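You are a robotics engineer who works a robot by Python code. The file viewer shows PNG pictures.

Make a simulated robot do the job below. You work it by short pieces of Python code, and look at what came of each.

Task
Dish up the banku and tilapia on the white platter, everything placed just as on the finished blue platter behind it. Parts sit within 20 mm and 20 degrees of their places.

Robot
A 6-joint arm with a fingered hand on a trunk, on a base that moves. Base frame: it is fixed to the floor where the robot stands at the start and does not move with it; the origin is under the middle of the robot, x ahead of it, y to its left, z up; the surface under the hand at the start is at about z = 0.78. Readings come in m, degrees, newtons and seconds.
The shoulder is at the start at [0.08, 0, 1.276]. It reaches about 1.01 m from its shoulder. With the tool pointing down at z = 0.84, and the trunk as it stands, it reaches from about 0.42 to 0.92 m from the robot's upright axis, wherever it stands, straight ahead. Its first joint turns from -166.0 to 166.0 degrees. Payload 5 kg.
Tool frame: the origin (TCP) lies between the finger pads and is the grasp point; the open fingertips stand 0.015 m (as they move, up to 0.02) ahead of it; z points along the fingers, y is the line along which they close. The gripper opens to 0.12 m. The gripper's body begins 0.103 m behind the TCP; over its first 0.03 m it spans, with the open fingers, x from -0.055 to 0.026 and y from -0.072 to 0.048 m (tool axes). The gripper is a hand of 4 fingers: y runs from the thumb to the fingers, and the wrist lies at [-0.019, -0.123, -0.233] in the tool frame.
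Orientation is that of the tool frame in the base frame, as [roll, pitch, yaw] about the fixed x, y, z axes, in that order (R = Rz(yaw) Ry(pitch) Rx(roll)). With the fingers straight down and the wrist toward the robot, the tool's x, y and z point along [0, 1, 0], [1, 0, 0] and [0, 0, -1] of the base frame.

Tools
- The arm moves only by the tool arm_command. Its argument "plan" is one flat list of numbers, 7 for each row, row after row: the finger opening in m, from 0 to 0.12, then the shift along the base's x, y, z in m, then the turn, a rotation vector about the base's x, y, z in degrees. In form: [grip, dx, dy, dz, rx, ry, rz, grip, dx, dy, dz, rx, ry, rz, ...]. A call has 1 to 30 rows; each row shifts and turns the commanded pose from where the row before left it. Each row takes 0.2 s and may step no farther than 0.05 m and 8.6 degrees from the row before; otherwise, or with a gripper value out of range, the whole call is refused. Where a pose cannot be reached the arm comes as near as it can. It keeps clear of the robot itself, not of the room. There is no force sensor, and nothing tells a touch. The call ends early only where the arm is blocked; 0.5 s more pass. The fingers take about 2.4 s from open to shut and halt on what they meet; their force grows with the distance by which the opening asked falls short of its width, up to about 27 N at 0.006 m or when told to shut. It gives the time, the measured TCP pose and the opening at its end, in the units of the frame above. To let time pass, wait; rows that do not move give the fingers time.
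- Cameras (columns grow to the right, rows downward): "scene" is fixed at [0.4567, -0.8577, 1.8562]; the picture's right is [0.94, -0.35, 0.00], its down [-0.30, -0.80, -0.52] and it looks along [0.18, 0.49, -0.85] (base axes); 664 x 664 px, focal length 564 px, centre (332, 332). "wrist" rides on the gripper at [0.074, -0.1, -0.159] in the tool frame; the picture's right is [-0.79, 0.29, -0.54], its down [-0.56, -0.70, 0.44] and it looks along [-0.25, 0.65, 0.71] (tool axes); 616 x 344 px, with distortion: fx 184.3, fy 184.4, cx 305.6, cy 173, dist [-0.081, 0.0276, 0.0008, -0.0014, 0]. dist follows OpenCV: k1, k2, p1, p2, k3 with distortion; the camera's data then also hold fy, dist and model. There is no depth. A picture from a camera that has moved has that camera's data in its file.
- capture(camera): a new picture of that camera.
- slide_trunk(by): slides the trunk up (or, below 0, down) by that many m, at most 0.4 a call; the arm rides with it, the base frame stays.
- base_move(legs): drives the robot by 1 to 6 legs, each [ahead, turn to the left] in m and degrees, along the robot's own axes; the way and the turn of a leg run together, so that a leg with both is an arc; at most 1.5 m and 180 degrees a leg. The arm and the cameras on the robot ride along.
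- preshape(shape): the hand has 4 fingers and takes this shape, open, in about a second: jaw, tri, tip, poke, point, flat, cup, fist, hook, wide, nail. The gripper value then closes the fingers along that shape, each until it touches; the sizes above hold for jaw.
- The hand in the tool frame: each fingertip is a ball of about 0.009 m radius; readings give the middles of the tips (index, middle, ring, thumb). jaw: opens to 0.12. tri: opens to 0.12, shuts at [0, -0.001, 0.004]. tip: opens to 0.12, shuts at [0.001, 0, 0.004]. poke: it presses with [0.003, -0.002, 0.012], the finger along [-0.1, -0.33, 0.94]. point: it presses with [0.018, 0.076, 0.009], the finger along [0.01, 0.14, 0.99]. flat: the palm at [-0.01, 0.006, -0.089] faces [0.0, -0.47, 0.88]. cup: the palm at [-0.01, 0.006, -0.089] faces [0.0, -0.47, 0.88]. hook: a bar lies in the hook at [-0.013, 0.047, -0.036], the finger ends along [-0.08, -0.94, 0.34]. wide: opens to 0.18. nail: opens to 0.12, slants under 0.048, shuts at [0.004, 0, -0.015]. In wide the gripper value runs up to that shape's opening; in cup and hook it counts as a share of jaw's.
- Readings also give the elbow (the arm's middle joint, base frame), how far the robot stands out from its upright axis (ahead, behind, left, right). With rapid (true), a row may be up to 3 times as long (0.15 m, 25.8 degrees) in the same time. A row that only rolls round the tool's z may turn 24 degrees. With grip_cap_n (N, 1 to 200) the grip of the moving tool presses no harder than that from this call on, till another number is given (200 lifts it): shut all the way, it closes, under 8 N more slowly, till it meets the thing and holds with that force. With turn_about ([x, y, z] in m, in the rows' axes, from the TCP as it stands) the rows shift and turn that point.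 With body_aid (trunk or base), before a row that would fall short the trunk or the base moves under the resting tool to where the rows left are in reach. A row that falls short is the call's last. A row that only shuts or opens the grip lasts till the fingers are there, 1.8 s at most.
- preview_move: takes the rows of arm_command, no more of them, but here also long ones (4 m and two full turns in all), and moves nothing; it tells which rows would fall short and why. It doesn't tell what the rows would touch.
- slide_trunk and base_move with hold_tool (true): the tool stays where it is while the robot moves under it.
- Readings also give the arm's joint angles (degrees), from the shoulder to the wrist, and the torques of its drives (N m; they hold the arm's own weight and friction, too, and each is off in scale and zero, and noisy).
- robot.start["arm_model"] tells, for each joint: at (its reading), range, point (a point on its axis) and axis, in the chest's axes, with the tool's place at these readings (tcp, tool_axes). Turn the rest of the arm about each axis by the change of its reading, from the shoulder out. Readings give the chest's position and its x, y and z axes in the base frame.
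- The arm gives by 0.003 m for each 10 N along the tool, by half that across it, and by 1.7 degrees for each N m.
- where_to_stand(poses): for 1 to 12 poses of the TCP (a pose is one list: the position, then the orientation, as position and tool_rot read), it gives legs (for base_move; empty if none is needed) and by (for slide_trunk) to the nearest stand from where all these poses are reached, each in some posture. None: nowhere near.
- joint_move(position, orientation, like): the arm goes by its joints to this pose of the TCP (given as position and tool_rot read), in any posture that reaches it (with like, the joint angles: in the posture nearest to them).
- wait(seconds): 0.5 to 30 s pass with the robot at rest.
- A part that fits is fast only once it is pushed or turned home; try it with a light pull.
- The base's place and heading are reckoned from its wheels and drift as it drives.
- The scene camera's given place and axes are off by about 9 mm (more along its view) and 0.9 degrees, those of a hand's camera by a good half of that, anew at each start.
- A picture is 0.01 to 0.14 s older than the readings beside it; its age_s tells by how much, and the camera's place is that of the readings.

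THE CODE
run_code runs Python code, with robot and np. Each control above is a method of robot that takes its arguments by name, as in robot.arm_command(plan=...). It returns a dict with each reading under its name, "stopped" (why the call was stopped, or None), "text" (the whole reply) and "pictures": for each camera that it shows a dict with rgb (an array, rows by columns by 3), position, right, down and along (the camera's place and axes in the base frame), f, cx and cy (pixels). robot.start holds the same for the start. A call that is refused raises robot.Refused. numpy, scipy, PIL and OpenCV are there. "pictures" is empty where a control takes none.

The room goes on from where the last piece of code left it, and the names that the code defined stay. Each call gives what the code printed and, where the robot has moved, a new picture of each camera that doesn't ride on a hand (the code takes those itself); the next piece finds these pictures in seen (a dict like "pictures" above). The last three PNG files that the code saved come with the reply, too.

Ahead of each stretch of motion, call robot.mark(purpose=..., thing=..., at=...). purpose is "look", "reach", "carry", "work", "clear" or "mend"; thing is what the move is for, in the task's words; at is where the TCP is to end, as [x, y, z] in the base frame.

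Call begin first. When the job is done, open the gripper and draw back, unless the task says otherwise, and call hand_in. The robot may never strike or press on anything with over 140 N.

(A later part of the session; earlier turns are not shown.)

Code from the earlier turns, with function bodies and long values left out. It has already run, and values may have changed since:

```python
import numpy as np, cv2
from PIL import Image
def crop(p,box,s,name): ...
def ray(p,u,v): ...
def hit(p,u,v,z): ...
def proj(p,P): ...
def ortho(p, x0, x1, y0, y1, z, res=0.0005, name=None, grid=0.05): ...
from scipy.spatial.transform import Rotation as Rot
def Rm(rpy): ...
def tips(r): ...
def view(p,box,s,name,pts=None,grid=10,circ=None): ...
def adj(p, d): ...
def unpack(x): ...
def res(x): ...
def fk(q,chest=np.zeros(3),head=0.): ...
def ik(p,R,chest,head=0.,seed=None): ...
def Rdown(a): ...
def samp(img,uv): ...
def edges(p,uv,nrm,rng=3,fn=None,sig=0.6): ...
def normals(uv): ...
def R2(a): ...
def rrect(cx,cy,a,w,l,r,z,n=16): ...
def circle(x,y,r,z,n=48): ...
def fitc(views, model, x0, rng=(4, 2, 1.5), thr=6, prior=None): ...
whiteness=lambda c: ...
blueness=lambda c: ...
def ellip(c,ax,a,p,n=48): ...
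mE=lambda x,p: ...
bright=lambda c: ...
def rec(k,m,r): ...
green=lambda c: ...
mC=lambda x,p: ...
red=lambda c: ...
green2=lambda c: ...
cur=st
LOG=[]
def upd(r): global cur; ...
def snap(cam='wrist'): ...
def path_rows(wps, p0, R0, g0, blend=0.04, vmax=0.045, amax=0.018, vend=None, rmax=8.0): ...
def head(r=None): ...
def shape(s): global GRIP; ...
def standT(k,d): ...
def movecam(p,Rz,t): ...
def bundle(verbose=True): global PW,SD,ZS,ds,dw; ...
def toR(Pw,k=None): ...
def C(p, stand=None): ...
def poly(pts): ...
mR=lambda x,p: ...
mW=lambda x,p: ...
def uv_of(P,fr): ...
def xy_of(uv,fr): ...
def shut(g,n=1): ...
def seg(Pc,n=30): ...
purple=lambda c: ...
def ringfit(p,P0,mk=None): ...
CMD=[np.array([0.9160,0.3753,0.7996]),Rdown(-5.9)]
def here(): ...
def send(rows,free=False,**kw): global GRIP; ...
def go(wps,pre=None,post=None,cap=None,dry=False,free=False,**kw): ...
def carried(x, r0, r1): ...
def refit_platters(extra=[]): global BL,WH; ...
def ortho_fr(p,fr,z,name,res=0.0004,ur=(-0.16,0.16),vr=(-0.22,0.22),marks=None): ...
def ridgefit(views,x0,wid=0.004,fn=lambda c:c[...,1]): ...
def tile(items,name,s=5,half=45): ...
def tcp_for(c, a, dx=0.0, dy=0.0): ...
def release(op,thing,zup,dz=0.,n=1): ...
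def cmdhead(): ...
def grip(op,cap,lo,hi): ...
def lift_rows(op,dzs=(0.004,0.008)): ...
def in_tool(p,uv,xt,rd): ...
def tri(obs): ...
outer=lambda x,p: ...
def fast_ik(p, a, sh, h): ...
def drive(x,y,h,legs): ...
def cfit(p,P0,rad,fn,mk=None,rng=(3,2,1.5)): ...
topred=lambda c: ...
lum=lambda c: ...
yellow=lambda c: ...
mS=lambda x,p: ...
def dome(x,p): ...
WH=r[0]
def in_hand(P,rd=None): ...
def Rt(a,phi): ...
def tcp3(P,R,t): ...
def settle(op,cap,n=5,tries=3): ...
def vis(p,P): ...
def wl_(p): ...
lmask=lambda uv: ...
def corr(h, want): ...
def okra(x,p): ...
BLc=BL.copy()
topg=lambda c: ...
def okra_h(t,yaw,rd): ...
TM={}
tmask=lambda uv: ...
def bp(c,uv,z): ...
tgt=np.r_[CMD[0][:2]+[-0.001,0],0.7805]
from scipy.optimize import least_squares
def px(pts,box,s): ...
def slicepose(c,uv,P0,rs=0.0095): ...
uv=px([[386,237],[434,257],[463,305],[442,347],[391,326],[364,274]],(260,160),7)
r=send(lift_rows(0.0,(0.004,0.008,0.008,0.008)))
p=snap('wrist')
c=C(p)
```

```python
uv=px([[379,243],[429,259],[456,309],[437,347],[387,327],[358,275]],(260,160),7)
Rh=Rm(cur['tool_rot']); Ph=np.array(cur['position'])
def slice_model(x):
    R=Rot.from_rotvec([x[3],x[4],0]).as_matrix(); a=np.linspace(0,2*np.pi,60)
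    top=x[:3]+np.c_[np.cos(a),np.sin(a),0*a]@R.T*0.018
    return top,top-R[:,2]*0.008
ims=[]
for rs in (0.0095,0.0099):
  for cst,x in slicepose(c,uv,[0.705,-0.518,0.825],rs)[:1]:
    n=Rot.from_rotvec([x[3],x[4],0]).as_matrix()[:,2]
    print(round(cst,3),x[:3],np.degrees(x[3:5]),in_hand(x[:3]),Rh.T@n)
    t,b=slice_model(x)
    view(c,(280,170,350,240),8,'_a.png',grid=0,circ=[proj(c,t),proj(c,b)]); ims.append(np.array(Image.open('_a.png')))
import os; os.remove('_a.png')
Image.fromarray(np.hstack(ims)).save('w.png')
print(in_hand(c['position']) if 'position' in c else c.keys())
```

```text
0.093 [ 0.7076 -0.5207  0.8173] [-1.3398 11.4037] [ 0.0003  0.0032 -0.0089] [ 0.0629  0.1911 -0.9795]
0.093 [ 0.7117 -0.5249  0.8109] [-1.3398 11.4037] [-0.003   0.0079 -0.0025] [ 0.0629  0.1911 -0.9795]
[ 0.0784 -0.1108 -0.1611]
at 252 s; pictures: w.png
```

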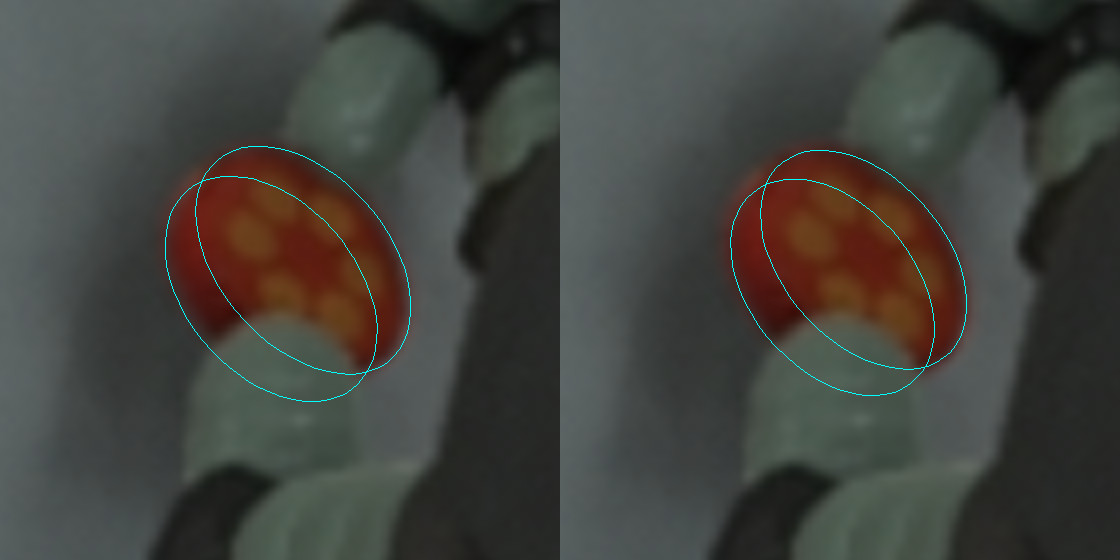

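```python
S=[xy_of((0.074,v),WH) for v in (0.0455,0.003,-0.0405)]
p1=tcp_for(S[0],-11,0.0025,0.0)
st=CMD[0].copy()
r=go([(np.r_[st[:2]+0.08*(p1-st[:2]),0.862],-11,0.0),(np.r_[p1+0.06*(st[:2]-p1),0.862],-11,0.0),(np.r_[p1,0.824],-11,0.0)],vmax=0.035,amax=0.008,vend=0.005,blend=0.04)
print(r['fingertips'])
p=snap('wrist'); c=C(p)
ax=np.array([[*xy_of((0.074,v),WH),0.8143] for v in np.linspace(-0.08,0.1,10)])
view(c,(200,100,440,320),4,'w.png',pts=proj(c,tips(r)),grid=0,circ=[proj(c,ax)]+[mC([*s,0.8223,0.018],c) for s in S])
```

```text
t 256.1 pos [0.8306, -0.185, 0.8228] rot [179.9, 0.0, 78.8] w 0.0248 stopped None
  off mm [ 1.6  1.4 -1.2] deg [-0.  -0.1 -0.2] torq [-0.49, 18.01, 0.69, 11.28, -0.5, 1.56, -0.14]
[[0.0037, 0.0213, -0.0147], [-0.0112, -0.0039, -0.067], [-0.033, -0.0059, -0.0763], [0.0033, -0.0228, -0.017]]
at 256 s; pictures: scene, w.png
```

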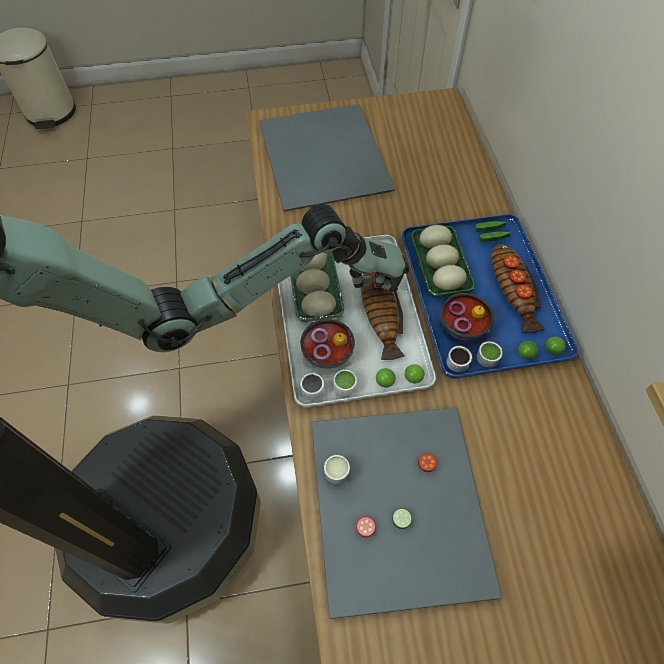

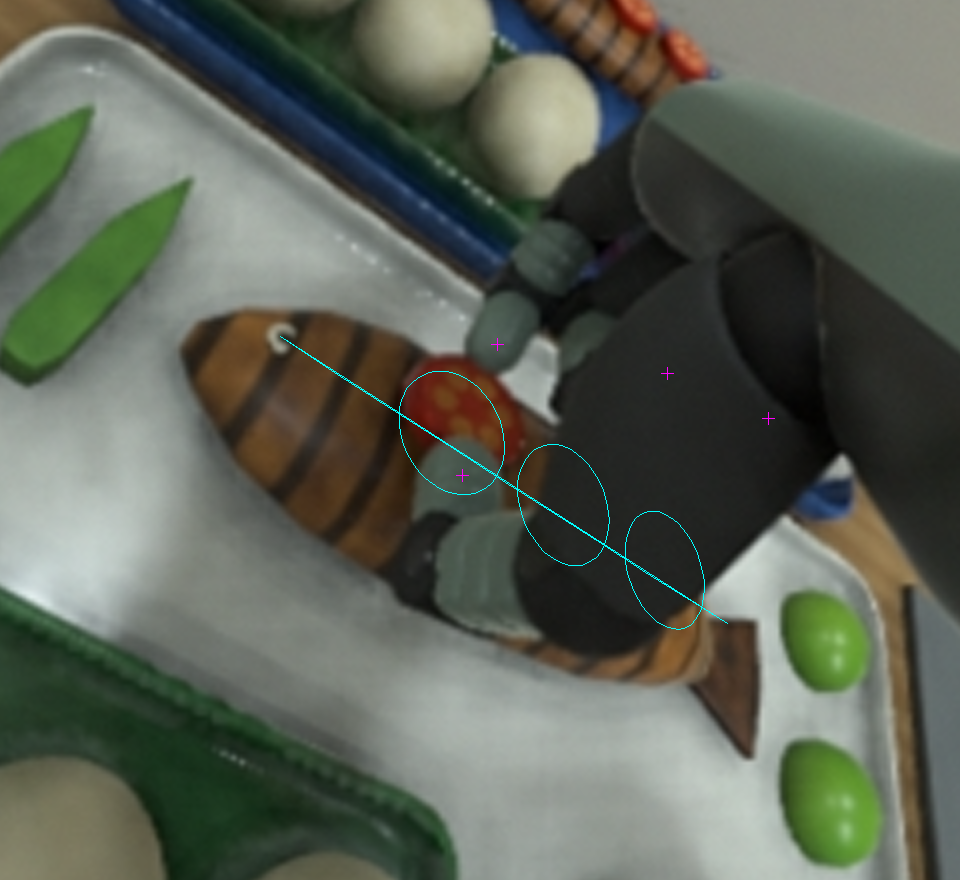

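```python
a=ortho_fr(c,WH,0.801,None,res=0.0003,ur=(0.01,0.14),vr=(-0.16,0.14))
b=ortho_fr(c,WH,0.8143,None,res=0.0003,ur=(0.01,0.14),vr=(-0.16,0.14))
Image.fromarray(np.hstack([a,b])).save('o.png')
view(c,(280,170,350,240),10,'w.png',grid=0)
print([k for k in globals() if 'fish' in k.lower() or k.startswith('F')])
```

```text
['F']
at 256 s; pictures: o.png, w.png
```

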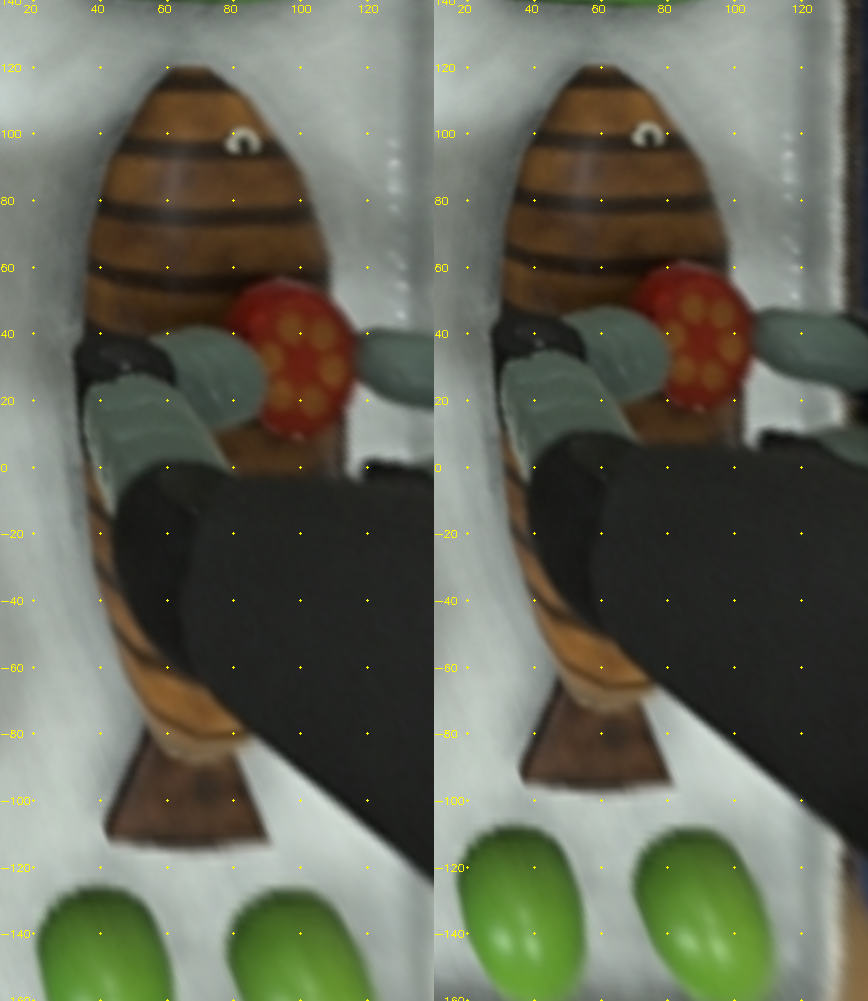

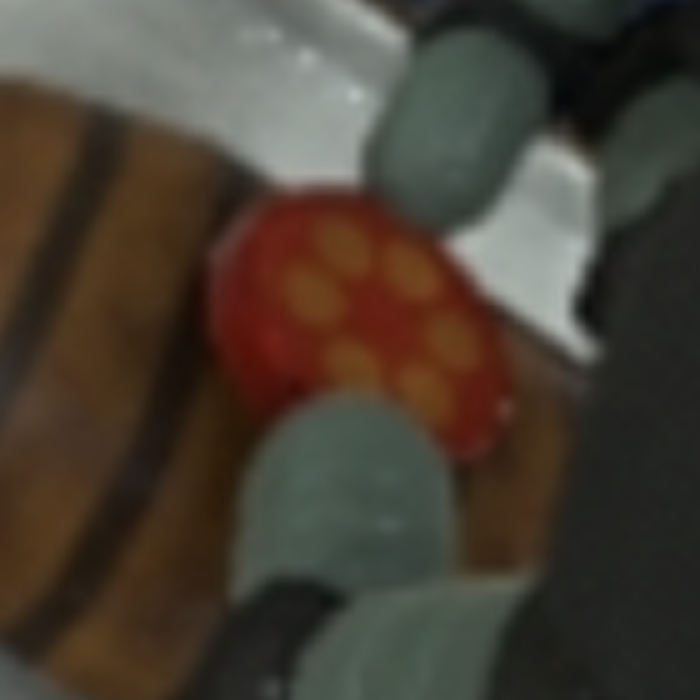

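```python
uv=px([[343,243],[413,272],[453,342],[424,397],[354,369],[312,295]],(280,170),10)
def on_y(c,P,y0):
    o=in_hand(c['position']); h=in_hand(P); k=(y0-o[1])/(h[1]-o[1]); return o+k*(h-o)
for cst,x in slicepose(c,uv,[0.83,-0.185,0.835])[:1]:
    n=Rot.from_rotvec([x[3],x[4],0]).as_matrix()[:,2]; Rh=Rm(cur['tool_rot'])
    h=on_y(c,x[:3],0.0003); P=np.array(cur['position'])+Rh@h
    print(round(cst,3),np.degrees(x[3:5]),h,Rh.T@n,uv_of(P,WH),P)
print([ (i,q['cam'],q['rd']['t']) for i,q in enumerate(LOG)][-14:])
sc=[q for q in LOG if q['cam']=='scene'][-1]
a=ortho_fr(C(sc),WH,0.801,None,res=0.0003,ur=(0.01,0.14),vr=(-0.16,0.14))
b=ortho_fr(C(sc),BLc,0.801,None,res=0.0003,ur=(0.01,0.14),vr=(-0.16,0.14))
Image.fromarray(np.hstack([a,b])).save('o.png')
```

```text
0.104 [-0.4449 10.6686] [ 0.0033  0.0003 -0.0116] [ 0.0435  0.1818 -0.9824] [0.0755 0.048 ] [ 0.8315 -0.1818  0.8344]
[(109, 'wrist', 230.3), (110, 'wrist', 231.5), (111, 'scene', 231.5), (112, 'wrist', 236.4), (113, 'scene', 236.4), (114, 'wrist', 238.1), (115, 'scene', 238.1), (116, 'wrist', 244.9), (117, 'scene', 244.9), (118, 'wrist', 244.9), (119, 'wrist', 246.3), (120, 'wrist', 250.7), (121, 'wrist', 252.1), (122, 'wrist', 256.1)]
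at 256 s; pictures: o.png
```

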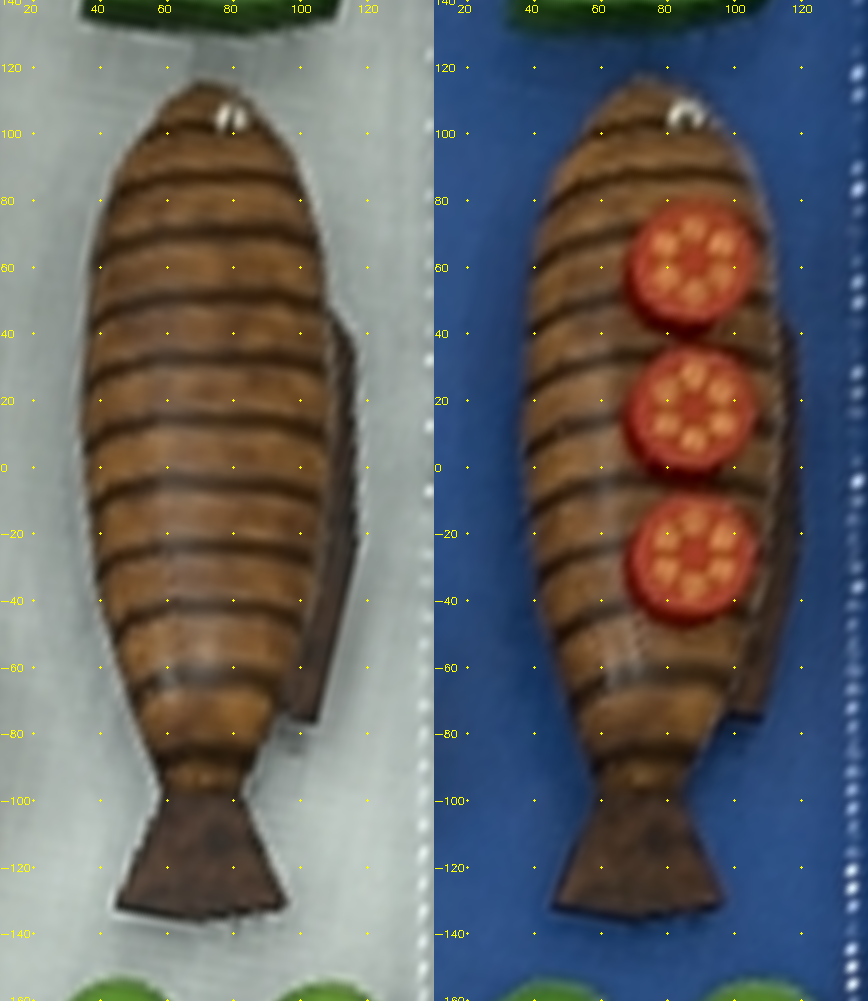

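```python
d=R2(WH[2])@np.array([-0.002,-0.002])
r=go([(np.r_[CMD[0][:2]+d,0.8115],-11,0.0)],vmax=0.008,amax=0.005,vend=0.003)
p=snap('wrist'); c=C(p)
view(c,(270,160,360,250),8,'w0.png',grid=0)
robot.mark(purpose='clear',thing='tomato slice',at=[float(CMD[0][0]),float(CMD[0][1]),0.86])
r=send([[0.046,0,0,0,0,0,0]]+shut(0.046,2),grip_cap_n=9)
print(r['fingertips'])
p=snap('wrist'); c=C(p)
view(c,(270,160,360,250),8,'w.png',grid=0,circ=[mC([*xy_of((0.0725,0.0455),WH),0.8223,0.018],c)])
```

```text
t 257.2 pos [0.8273, -0.1889, 0.8113] rot [179.9, -0.1, 78.8] w 0.0248 stopped None
  off mm [ 0.6 -0.9 -0.2] deg [ 0.1 -0.1 -0.2] torq [0.44, 17.44, 0.9, 11.64, -0.48, 1.54, -0.24]
t 259.0 pos [0.8272, -0.1889, 0.8113] rot [179.9, -0.1, 78.8] w 0.0452 stopped None
  off mm [ 0.5 -0.9 -0.2] deg [ 0.1 -0.1 -0.2] torq [-0.16, 18.93, 0.56, 10.69, -0.55, 1.48, -0.18]
[[0.0024, 0.0318, -0.0153], [-0.0107, -0.0041, -0.0561], [-0.0332, -0.0081, -0.0657], [0.0029, -0.0328, -0.0154]]
at 259 s; pictures: scene, w0.png, w.png
```

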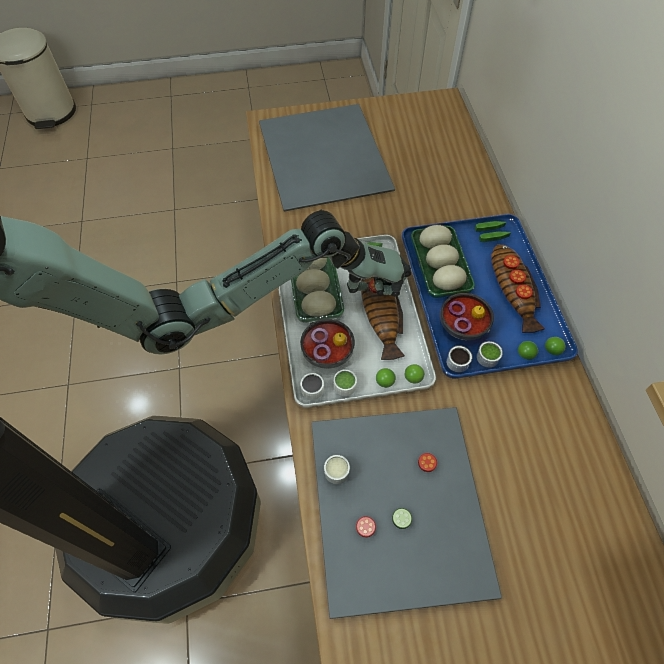

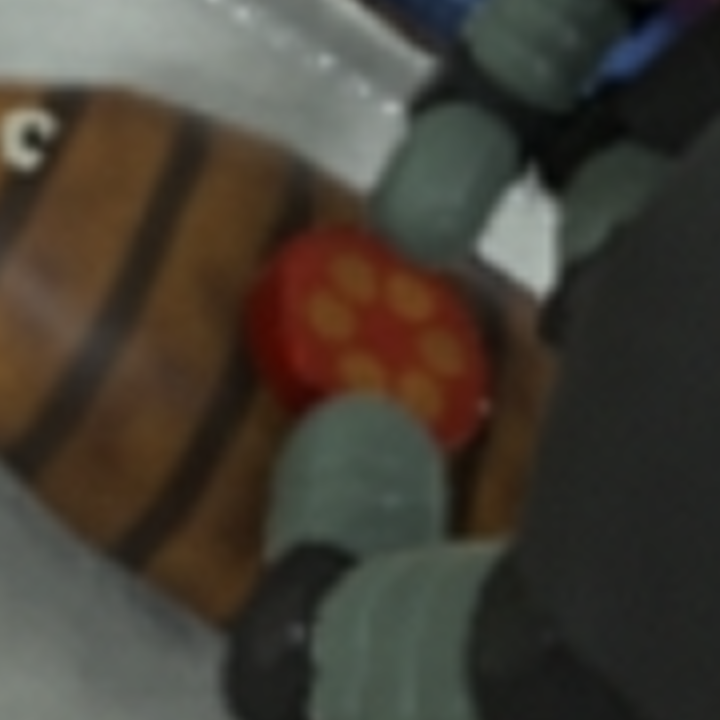

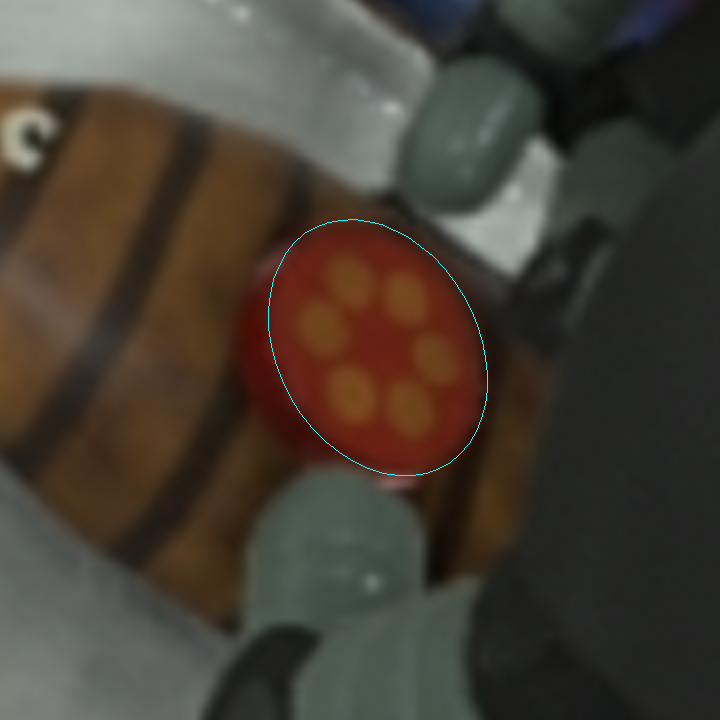

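```python
tB=TM['tB'][:2]+[-0.0008,-0.001]
pB=tcp_for(tB,-11,0.0032,-0.0005)
robot.mark(purpose='reach',thing='tomato slice',at=[float(pB[0]),float(pB[1]),0.7805])
st=CMD[0].copy()
r=go([(np.r_[st[:2],0.858],-11,0.046),(np.r_[pB+0.08*(st[:2]-pB),0.852],-11,0.046),(np.r_[pB,0.801],-11,0.046)],vmax=0.042,amax=0.010,vend=0.006,blend=0.03)
print(r['fingertips'])
p=snap('wrist'); c=C(p)
view(c,(270,160,360,250),8,'w.png',pts=proj(c,tips(r)),grid=0,circ=[mC([*TM['tB'],0.018],c)])
```

```text
t 262.7 pos [0.7633, -0.5933, 0.8006] rot [179.9, -0.2, 78.8] w 0.045 stopped None
  off mm [ 0.7 -0.1 -0.4] deg [ 0.2 -0.1 -0.2] torq [0.06, 21.18, 1.04, 10.77, 0.39, 1.38, -0.24]
[[0.0024, 0.0318, -0.0153], [-0.0107, -0.0041, -0.0561], [-0.0332, -0.0081, -0.0657], [0.0029, -0.0328, -0.0154]]
at 263 s; pictures: scene, w.png
```

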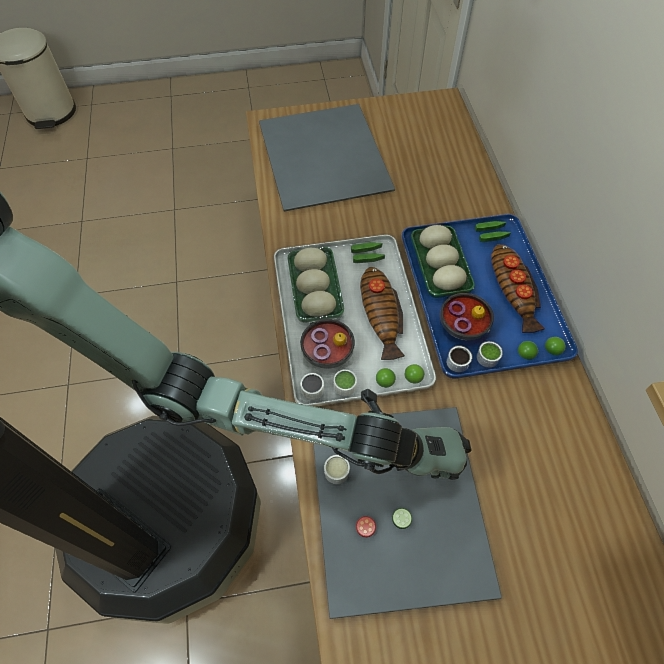

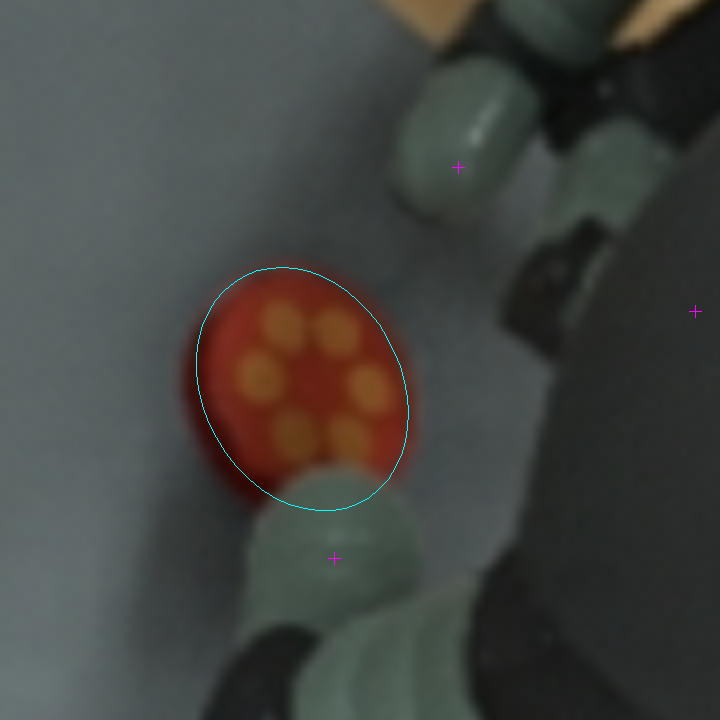

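```python
uv=px([[284,325],[337,332],[371,389],[349,441],[294,433],[261,377]],(270,160),8)
P=np.array([bp(c,q,0.7949) for q in uv]); m=P.mean(0); print(m,np.linalg.norm(P-m,axis=1))
h=in_hand([*m,0.7949]); print(h,corr(h,(0.003,-0.0005)))
```

```text
[ 0.7646 -0.5906] [0.0094 0.0094 0.0096 0.0095 0.0091 0.0094]
[0.0028 0.0008 0.0057] [ 0.0012 -0.0004]
at 263 s; pictures: none, as the robot has not moved
```

```python
tgt=np.r_[CMD[0][:2]+[0.0012,-0.0003],0.7805]
r=go([(tgt,-11,0.046)],vmax=0.012,amax=0.008,vend=0.003,post=shut(0.0,9),cap=5)
print(r['fingertips'])
p=snap('wrist'); c=C(p)
view(c,(270,160,360,250),8,'w0.png',grid=0)
assert 0.022<r['width']<0.034
robot.mark(purpose='carry',thing='tomato slice',at=[*map(float,xy_of((0.0725,0.003),WH)),0.811])
r=send(lift_rows(0.0,(0.004,0.008,0.008,0.008)))
print(r['fingertips'])
p=snap('wrist'); c=C(p)
view(c,(280,170,350,240),10,'w.png',grid=0)
```

```text
t 266.7 pos [0.7637, -0.5928, 0.7835] rot [179.7, -0.1, 78.8] w 0.0271 stopped None
  off mm [-0.2  0.7  3. ] deg [ 0.  -0.3 -0.2] torq [0.3, 18.42, 0.66, 9.18, 0.22, 0.69, -0.34]
[[0.0039, 0.0213, -0.0149], [-0.0107, -0.0031, -0.067], [-0.0334, -0.0058, -0.0766], [0.003, -0.0233, -0.0176]]
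t 267.9 pos [0.7649, -0.5931, 0.8087] rot [179.8, 0.0, 78.8] w 0.0264 stopped None
  off mm [1.  0.4 0.2] deg [-0.  -0.2 -0.2] torq [0.59, 21.73, 1.41, 10.74, 0.59, 1.12, -0.26]
[[0.0039, 0.0213, -0.0149], [-0.0107, -0.0031, -0.067], [-0.0334, -0.0058, -0.0766], [0.003, -0.0233, -0.0176]]
at 268 s; pictures: scene, w0.png, w.png
```

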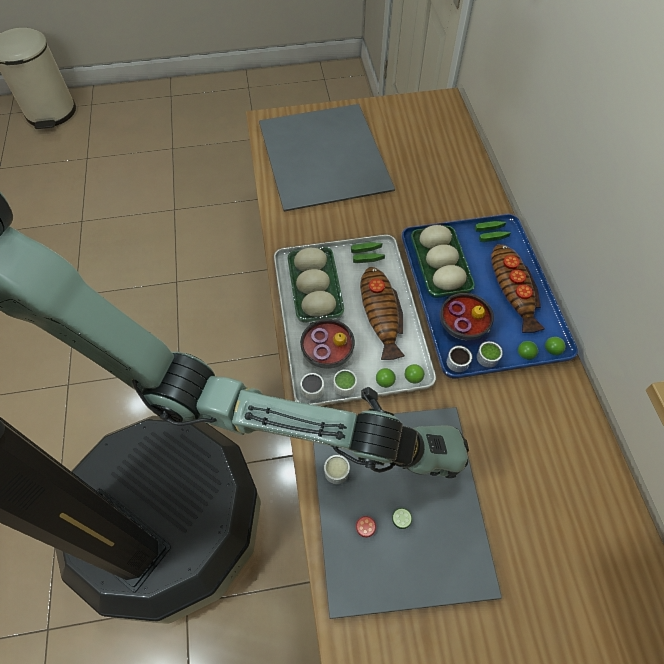

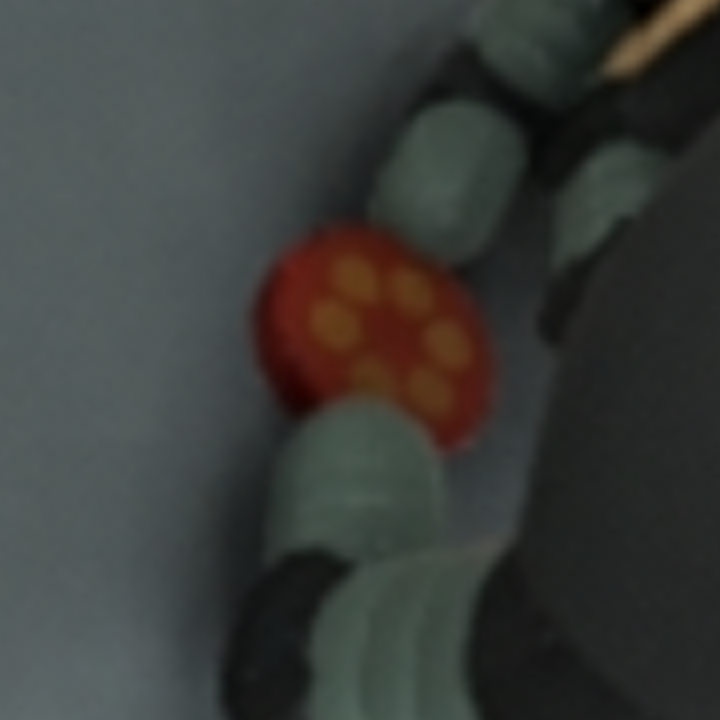

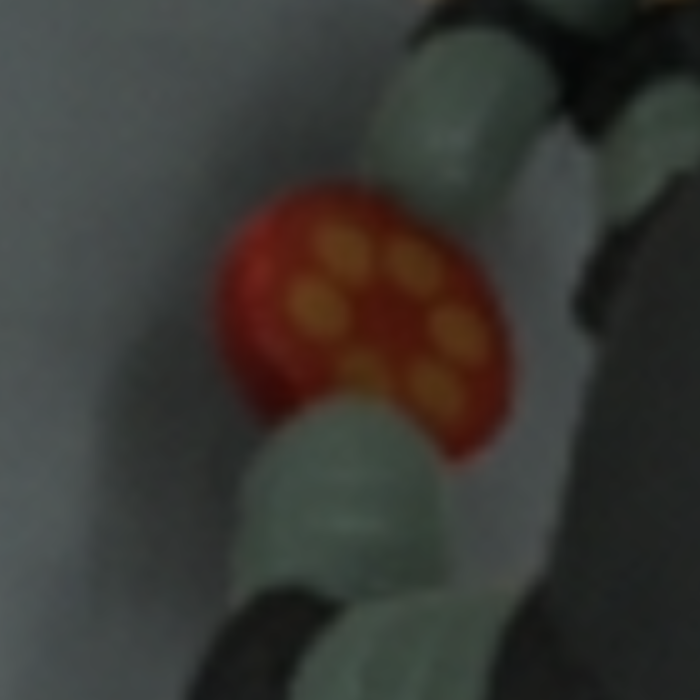

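```python
rel1=np.array([0.8267,-0.188])
p2=rel1+R2(WH[2])@np.array([0,-0.0425])+[-0.0005,-0.0012]
st=CMD[0].copy()
r=go([(np.r_[st[:2]+0.08*(p2-st[:2]),0.862],-11,0.0),(np.r_[p2+0.03*(st[:2]-p2),0.862],-11,0.0),(np.r_[p2,0.828],-11,0.0),(np.r_[p2,0.8118],-11,0.0)],vmax=0.035,amax=0.008,vend=0.003,blend=0.04)
print(r['fingertips'])
p=snap('wrist'); c=C(p)
view(c,(250,140,370,260),7,'w.png',grid=0,circ=[mC([*xy_of((0.0725,v),WH),0.8223,0.018],c) for v in (0.0455,0.003)])
```

```text
t 272.3 pos [0.8188, -0.2294, 0.8139] rot [179.8, -0.1, 78.8] w 0.0236 stopped None
  off mm [0.8 1.5 2.1] deg [ 0.1 -0.2 -0.2] torq [0.4, 15.67, 1.04, 9.69, -0.25, 1.35, -0.28]
[[0.004, 0.0202, -0.0144], [-0.0107, -0.0031, -0.067], [-0.0327, -0.0053, -0.0756], [0.0032, -0.0229, -0.0172]]
at 272 s; pictures: scene, w.png
```

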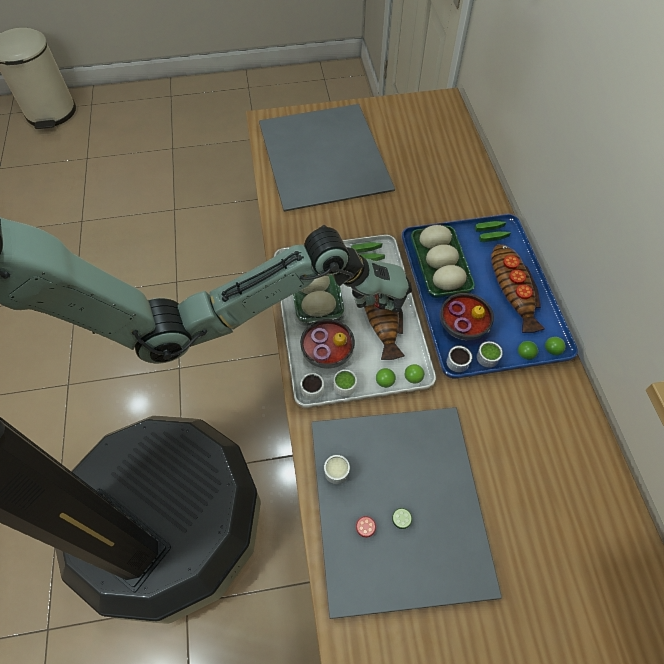

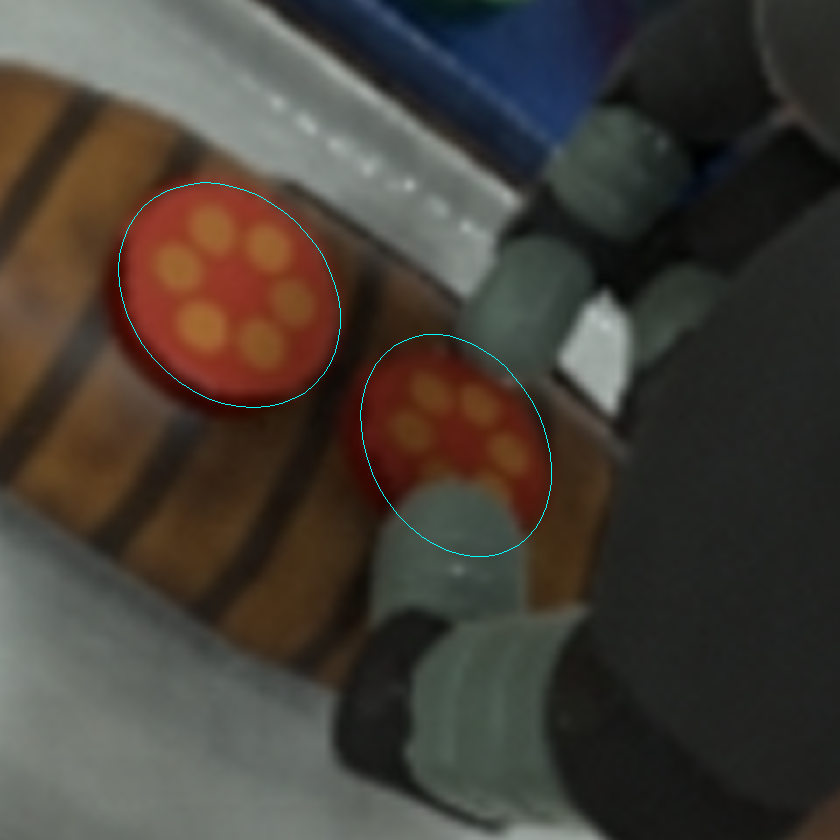

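```python
robot.mark(purpose='clear',thing='tomato slice',at=[float(CMD[0][0]),float(CMD[0][1]),0.858])
r=send([[0.046,0,0,0,0,0,0]]+shut(0.046,1),grip_cap_n=9)
print(r['fingertips'])
p=snap('wrist'); c=C(p)
view(c,(250,140,370,260),7,'w.png',grid=0,circ=[mC([*xy_of((0.0725,v),WH),0.8223,0.018],c) for v in (0.0455,0.003)])
tC=TM['tC'][:2]; hC=-50
pC=tcp_for(tC,hC,0.003,-0.0005); st=CMD[0].copy()
wC=[(np.r_[st[:2],0.864],-11,0.046),(np.r_[st[:2]+0.45*(pC-st[:2]),0.872],-28,0.046),(np.r_[pC+0.05*(st[:2]-pC),0.855],hC,0.046),(np.r_[pC,0.802],hC,0.046)]
rows=go(wC,vmax=0.042,amax=0.010,vend=0.006,blend=0.03,dry=True)
rws,poses=path_rows(wC,*here(),0.046,vmax=0.042,amax=0.010,vend=0.006,blend=0.03)
for P,R in poses:
    th=P+R@np.array([0.003,-0.068,-0.012]); print(P.round(3),uv_of(P,WH).round(3),'thumb',uv_of(th,WH).round(3),'cup',round(float(np.linalg.norm(th[:2]-[0.5927,-0.5437])),3))
```

```text
t 273.9 pos [0.8185, -0.23, 0.8129] rot [179.9, -0.1, 78.8] w 0.0465 stopped None
  off mm [0.5 0.9 1.1] deg [ 0.1 -0.1 -0.2] torq [-0.05, 18.35, 0.52, 10.65, -0.27, 1.46, -0.3]
[[0.0024, 0.0317, -0.0148], [-0.0103, -0.004, -0.0559], [-0.0333, -0.0083, -0.0659], [0.0024, -0.0324, -0.0171]]
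19 every row is in reach
fingertips at the last pose, as now bent (base frame): [[0.627, -0.683, 0.817], [0.593, -0.664, 0.858], [0.574, -0.675, 0.868], [0.585, -0.633, 0.819]]
[ 0.818 -0.231  0.818] [ 0.072 -0.003] thumb [0.004 0.   ] cup 0.365
[ 0.818 -0.231  0.833] [ 0.072 -0.003] thumb [0.004 0.   ] cup 0.365
[ 0.816 -0.235  0.854] [ 0.07  -0.008] thumb [ 0.002 -0.004] cup 0.361
[ 0.805 -0.258  0.865] [ 0.064 -0.032] thumb [-0.004 -0.026] cup 0.338
[ 0.786 -0.295  0.867] [ 0.053 -0.072] thumb [-0.015 -0.062] cup 0.3
[ 0.767 -0.333  0.868] [ 0.041 -0.112] thumb [-0.025 -0.099] cup 0.262
[ 0.749 -0.37   0.87 ] [ 0.03  -0.153] thumb [-0.036 -0.135] cup 0.224
[ 0.73  -0.408  0.871] [ 0.019 -0.193] thumb [-0.046 -0.172] cup 0.186
[ 0.711 -0.445  0.87 ] [ 0.008 -0.233] thumb [-0.055 -0.208] cup 0.149
[ 0.693 -0.482  0.867] [-0.003 -0.274] thumb [-0.065 -0.244] cup 0.111
[ 0.674 -0.52   0.864] [-0.014 -0.314] thumb [-0.074 -0.281] cup 0.074
[ 0.656 -0.557  0.861] [-0.025 -0.354] thumb [-0.082 -0.317] cup 0.037
[ 0.638 -0.592  0.859] [-0.036 -0.392] thumb [-0.09  -0.351] cup 0.002
[ 0.624 -0.621  0.856] [-0.044 -0.423] thumb [-0.097 -0.38 ] cup 0.028
[ 0.614 -0.64   0.844] [-0.05  -0.443] thumb [-0.101 -0.399] cup 0.047
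[ 0.609 -0.65   0.828] [-0.053 -0.454] thumb [-0.104 -0.409] cup 0.058
[ 0.607 -0.656  0.814] [-0.055 -0.46 ] thumb [-0.106 -0.415] cup 0.064
[ 0.605 -0.659  0.805] [-0.056 -0.464] thumb [-0.107 -0.419] cup 0.068
[ 0.604 -0.661  0.802] [-0.056 -0.465] thumb [-0.107 -0.42 ] cup 0.07
at 274 s; pictures: scene, w.png
```

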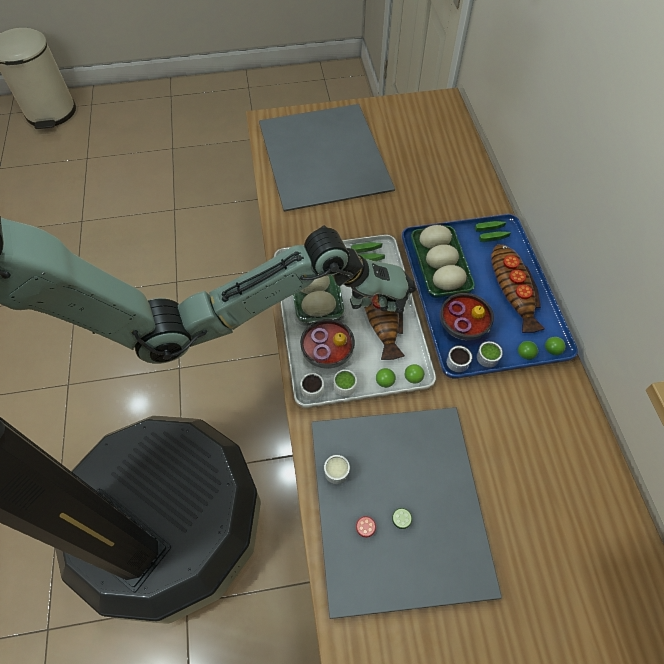

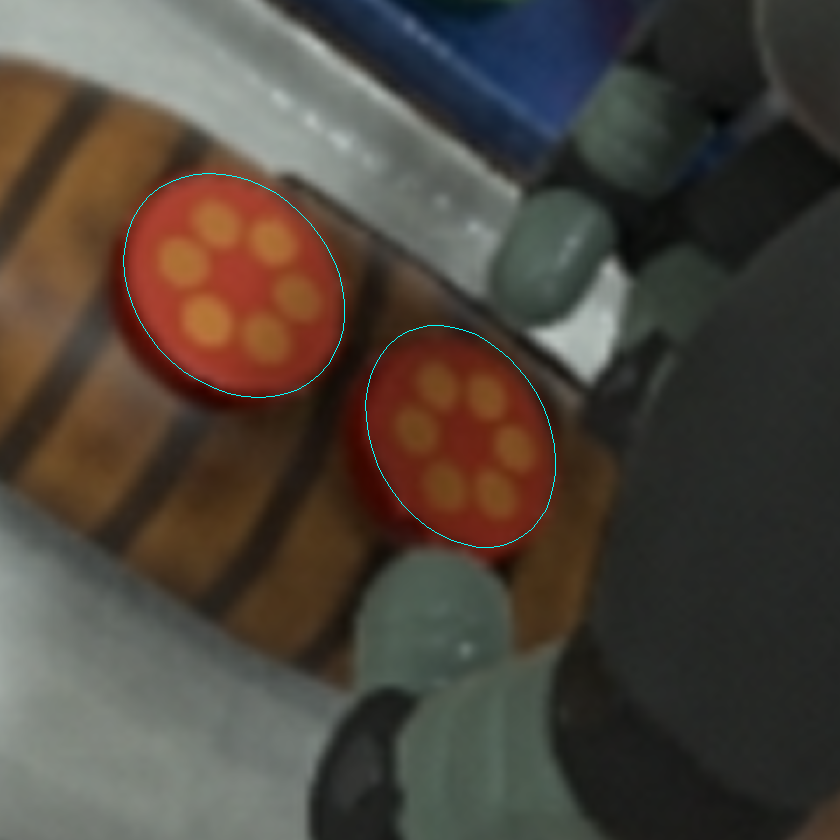

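```python
robot.mark(purpose='reach',thing='tomato slice',at=[float(pC[0]),float(pC[1]),0.7805])
r=go(wC,vmax=0.042,amax=0.010,vend=0.006,blend=0.03)
print(r['fingertips'])
p=snap('wrist'); c=C(p)
view(c,(270,160,360,250),8,'w.png',pts=proj(c,tips(r)),grid=0,circ=[mC([*TM['tC'],0.018],c)])
Image.fromarray(cv2.resize(p['rgb'],None,fx=2,fy=2,interpolation=cv2.INTER_CUBIC)).save('w0.png')
```

```text
t 278.1 pos [0.6042, -0.6601, 0.8015] rot [179.9, -0.3, 39.8] w 0.0466 stopped None
  off mm [ 0.   0.5 -0.5] deg [ 0.1 -0.3 -0.2] torq [-0.13, 16.25, 0.7, 11.86, -0.19, 1.54, -0.2]
[[0.0024, 0.0317, -0.0148], [-0.0108, -0.0058, -0.0561], [-0.0333, -0.0083, -0.0659], [0.0024, -0.0324, -0.0171]]
at 278 s; pictures: scene, w.png, w0.png
```

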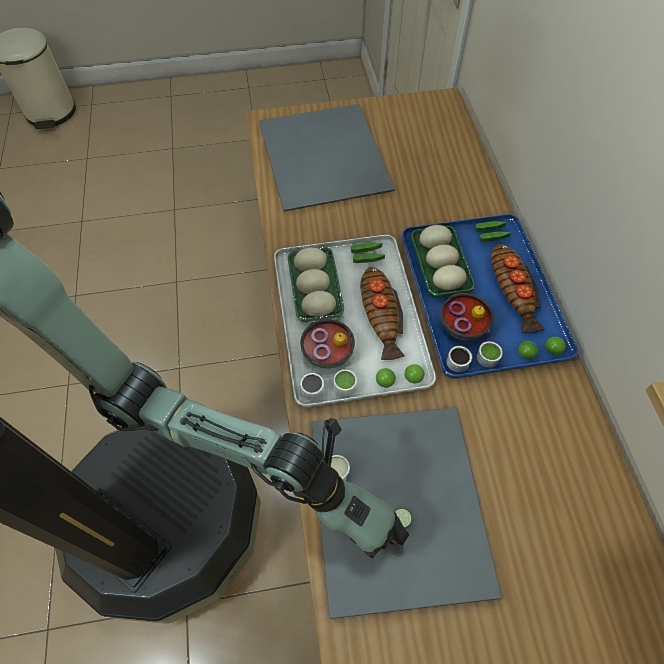

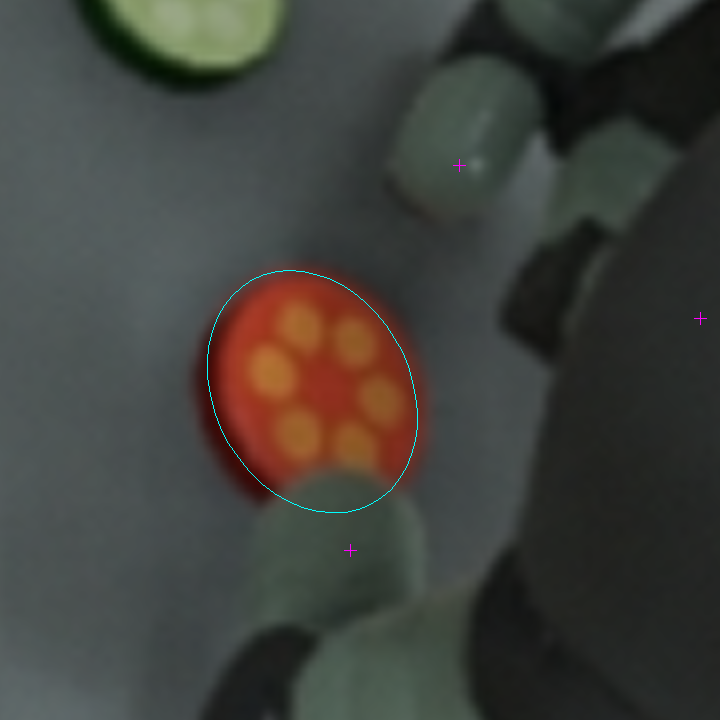

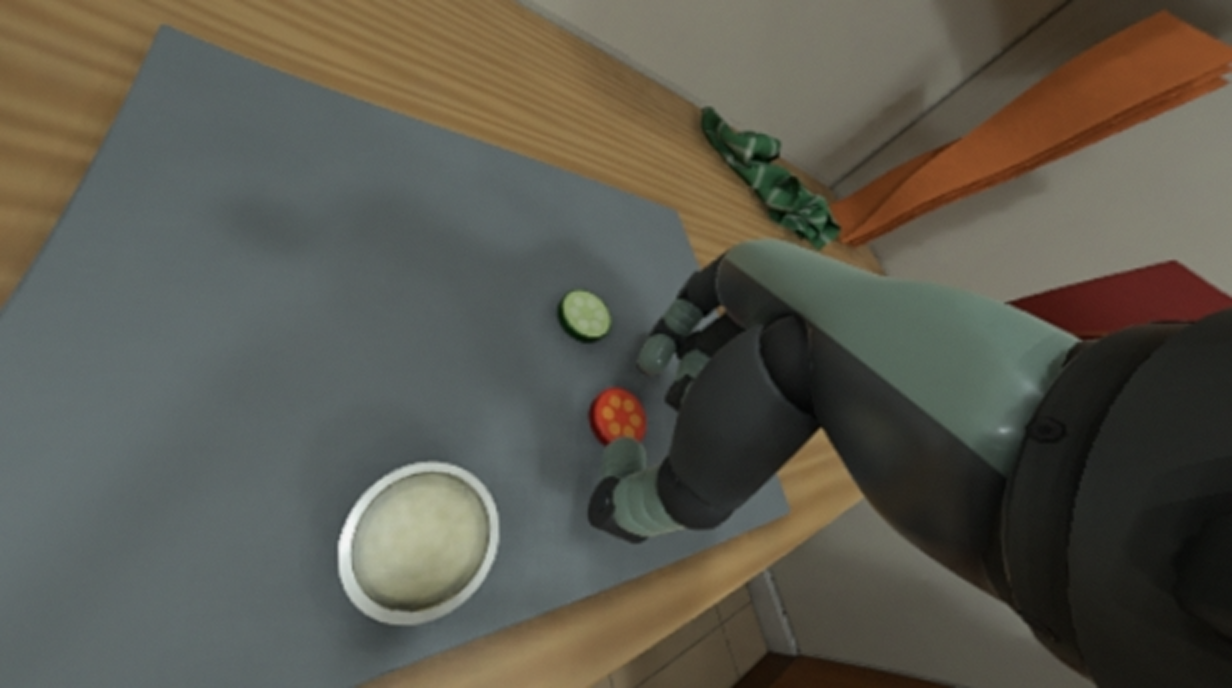

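```python
uv=px([[301,327],[354,341],[381,399],[353,447],[299,433],[272,373]],(270,160),8)
P=np.array([bp(c,q,0.7949) for q in uv]); m=P.mean(0); print(m,np.linalg.norm(P-m,axis=1))
h=in_hand([*m,0.7949]); d=corr(h,(0.003,-0.0005)); print(h,d)
assert np.linalg.norm(d)<0.004
tgt=np.r_[CMD[0][:2]+d,0.781]
r=go([(tgt,hC,0.046)],vmax=0.012,amax=0.008,vend=0.003,post=shut(0.0,9),cap=5)
print(r['fingertips'])
p=snap('wrist'); c=C(p)
view(c,(270,160,360,250),8,'w0.png',grid=0)
assert 0.022<r['width']<0.034
robot.mark(purpose='carry',thing='tomato slice',at=[*map(float,xy_of((0.0725,-0.0405),WH)),0.812])
r=send(lift_rows(0.0,(0.004,0.008,0.008,0.008)))
print(r['fingertips'])
p=snap('wrist'); c=C(p)
view(c,(280,170,350,240),10,'w.png',grid=0)
```

```text
[ 0.6056 -0.6602] [0.0093 0.0095 0.0095 0.0094 0.0093 0.0094]
[0.001  0.001  0.0066] [-0.0006 -0.0025]
t 281.9 pos [0.6039, -0.6635, 0.7808] rot [179.8, -0.2, 39.8] w 0.0281 stopped None
  off mm [ 0.3 -0.4 -0.2] deg [-0.  -0.3 -0.2] torq [-0.25, 13.92, 0.96, 9.56, -0.12, 0.94, -0.33]
[[0.0033, 0.0224, -0.0166], [-0.0106, -0.0024, -0.0675], [-0.033, -0.0065, -0.076], [0.0026, -0.0233, -0.0165]]
t 283.1 pos [0.6042, -0.6634, 0.8091] rot [179.8, -0.2, 39.8] w 0.0278 stopped None
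  off mm [ 0.6 -0.3  0.1] deg [-0.  -0.3 -0.2] torq [0.41, 16.48, 1.33, 11.01, -0.07, 1.45, -0.35]
[[0.0041, 0.0219, -0.0151], [-0.0106, -0.0024, -0.0675], [-0.033, -0.0065, -0.076], [0.0026, -0.0233, -0.0165]]
at 283 s; pictures: scene, w0.png, w.png
```

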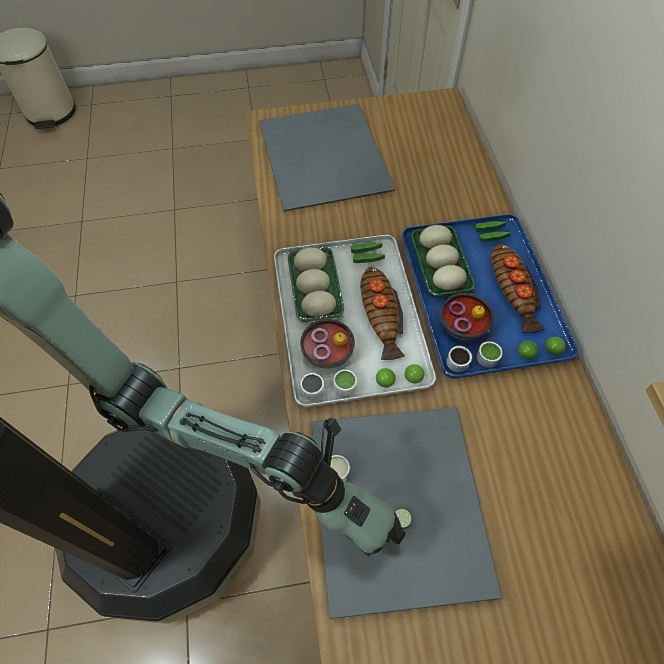

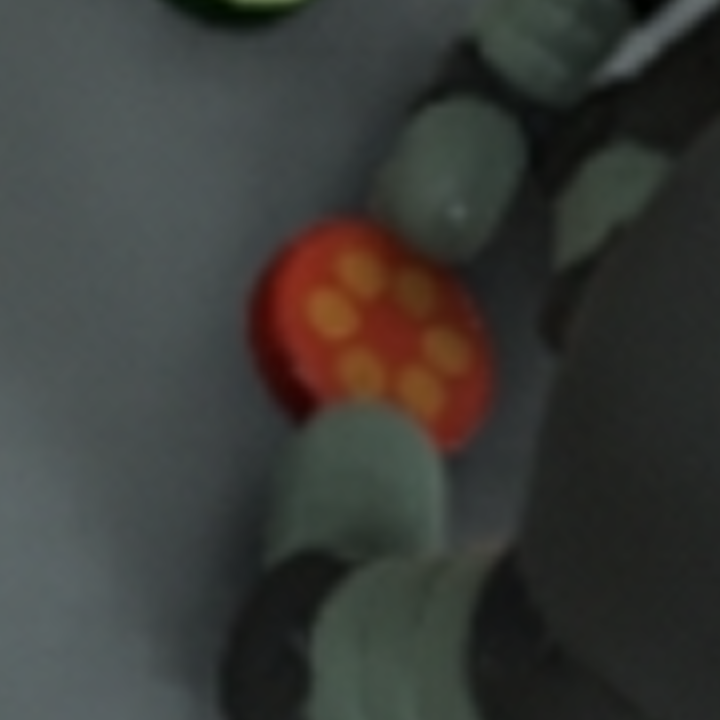

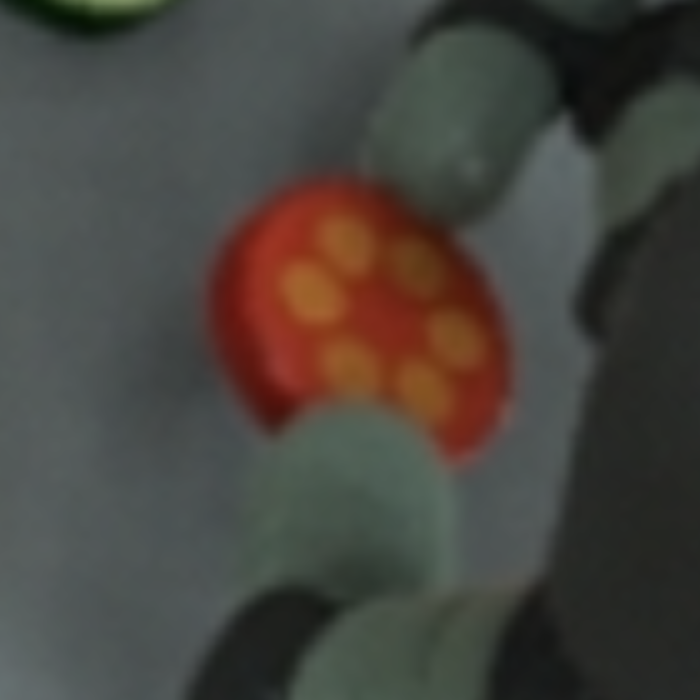

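```python
p3=p2+R2(WH[2])@np.array([0,-0.0435])
st=CMD[0].copy()
r=go([(np.r_[st[:2]+0.04*(p3-st[:2]),0.866],hC,0.0),(np.r_[st[:2]+0.55*(p3-st[:2]),0.872],-27,0.0),(np.r_[p3+0.03*(st[:2]-p3),0.864],-11,0.0),(np.r_[p3,0.828],-11,0.0),(np.r_[p3,0.8122],-11,0.0)],vmax=0.035,amax=0.008,vend=0.003,blend=0.035)
print(r['fingertips'])
p=snap('wrist'); c=C(p)
view(c,(220,120,370,260),6,'w.png',grid=0,circ=[mC([*xy_of((0.0725,v),WH),0.8223,0.018],c) for v in (0.0455,0.003,-0.0405)])
```

```text
t 288.0 pos [0.8093, -0.2734, 0.8127] rot [180.0, -0.2, 78.9] w 0.0239 stopped None
  off mm [-0.5  0.2  0.5] deg [ 0.2 -0.  -0.1] torq [0.33, 16.92, 0.93, 9.79, -0.04, 1.36, -0.25]
[[0.0042, 0.0202, -0.0145], [-0.0106, -0.0024, -0.0675], [-0.0332, -0.005, -0.0763], [0.0021, -0.023, -0.0173]]
at 288 s; pictures: scene, w.png
```

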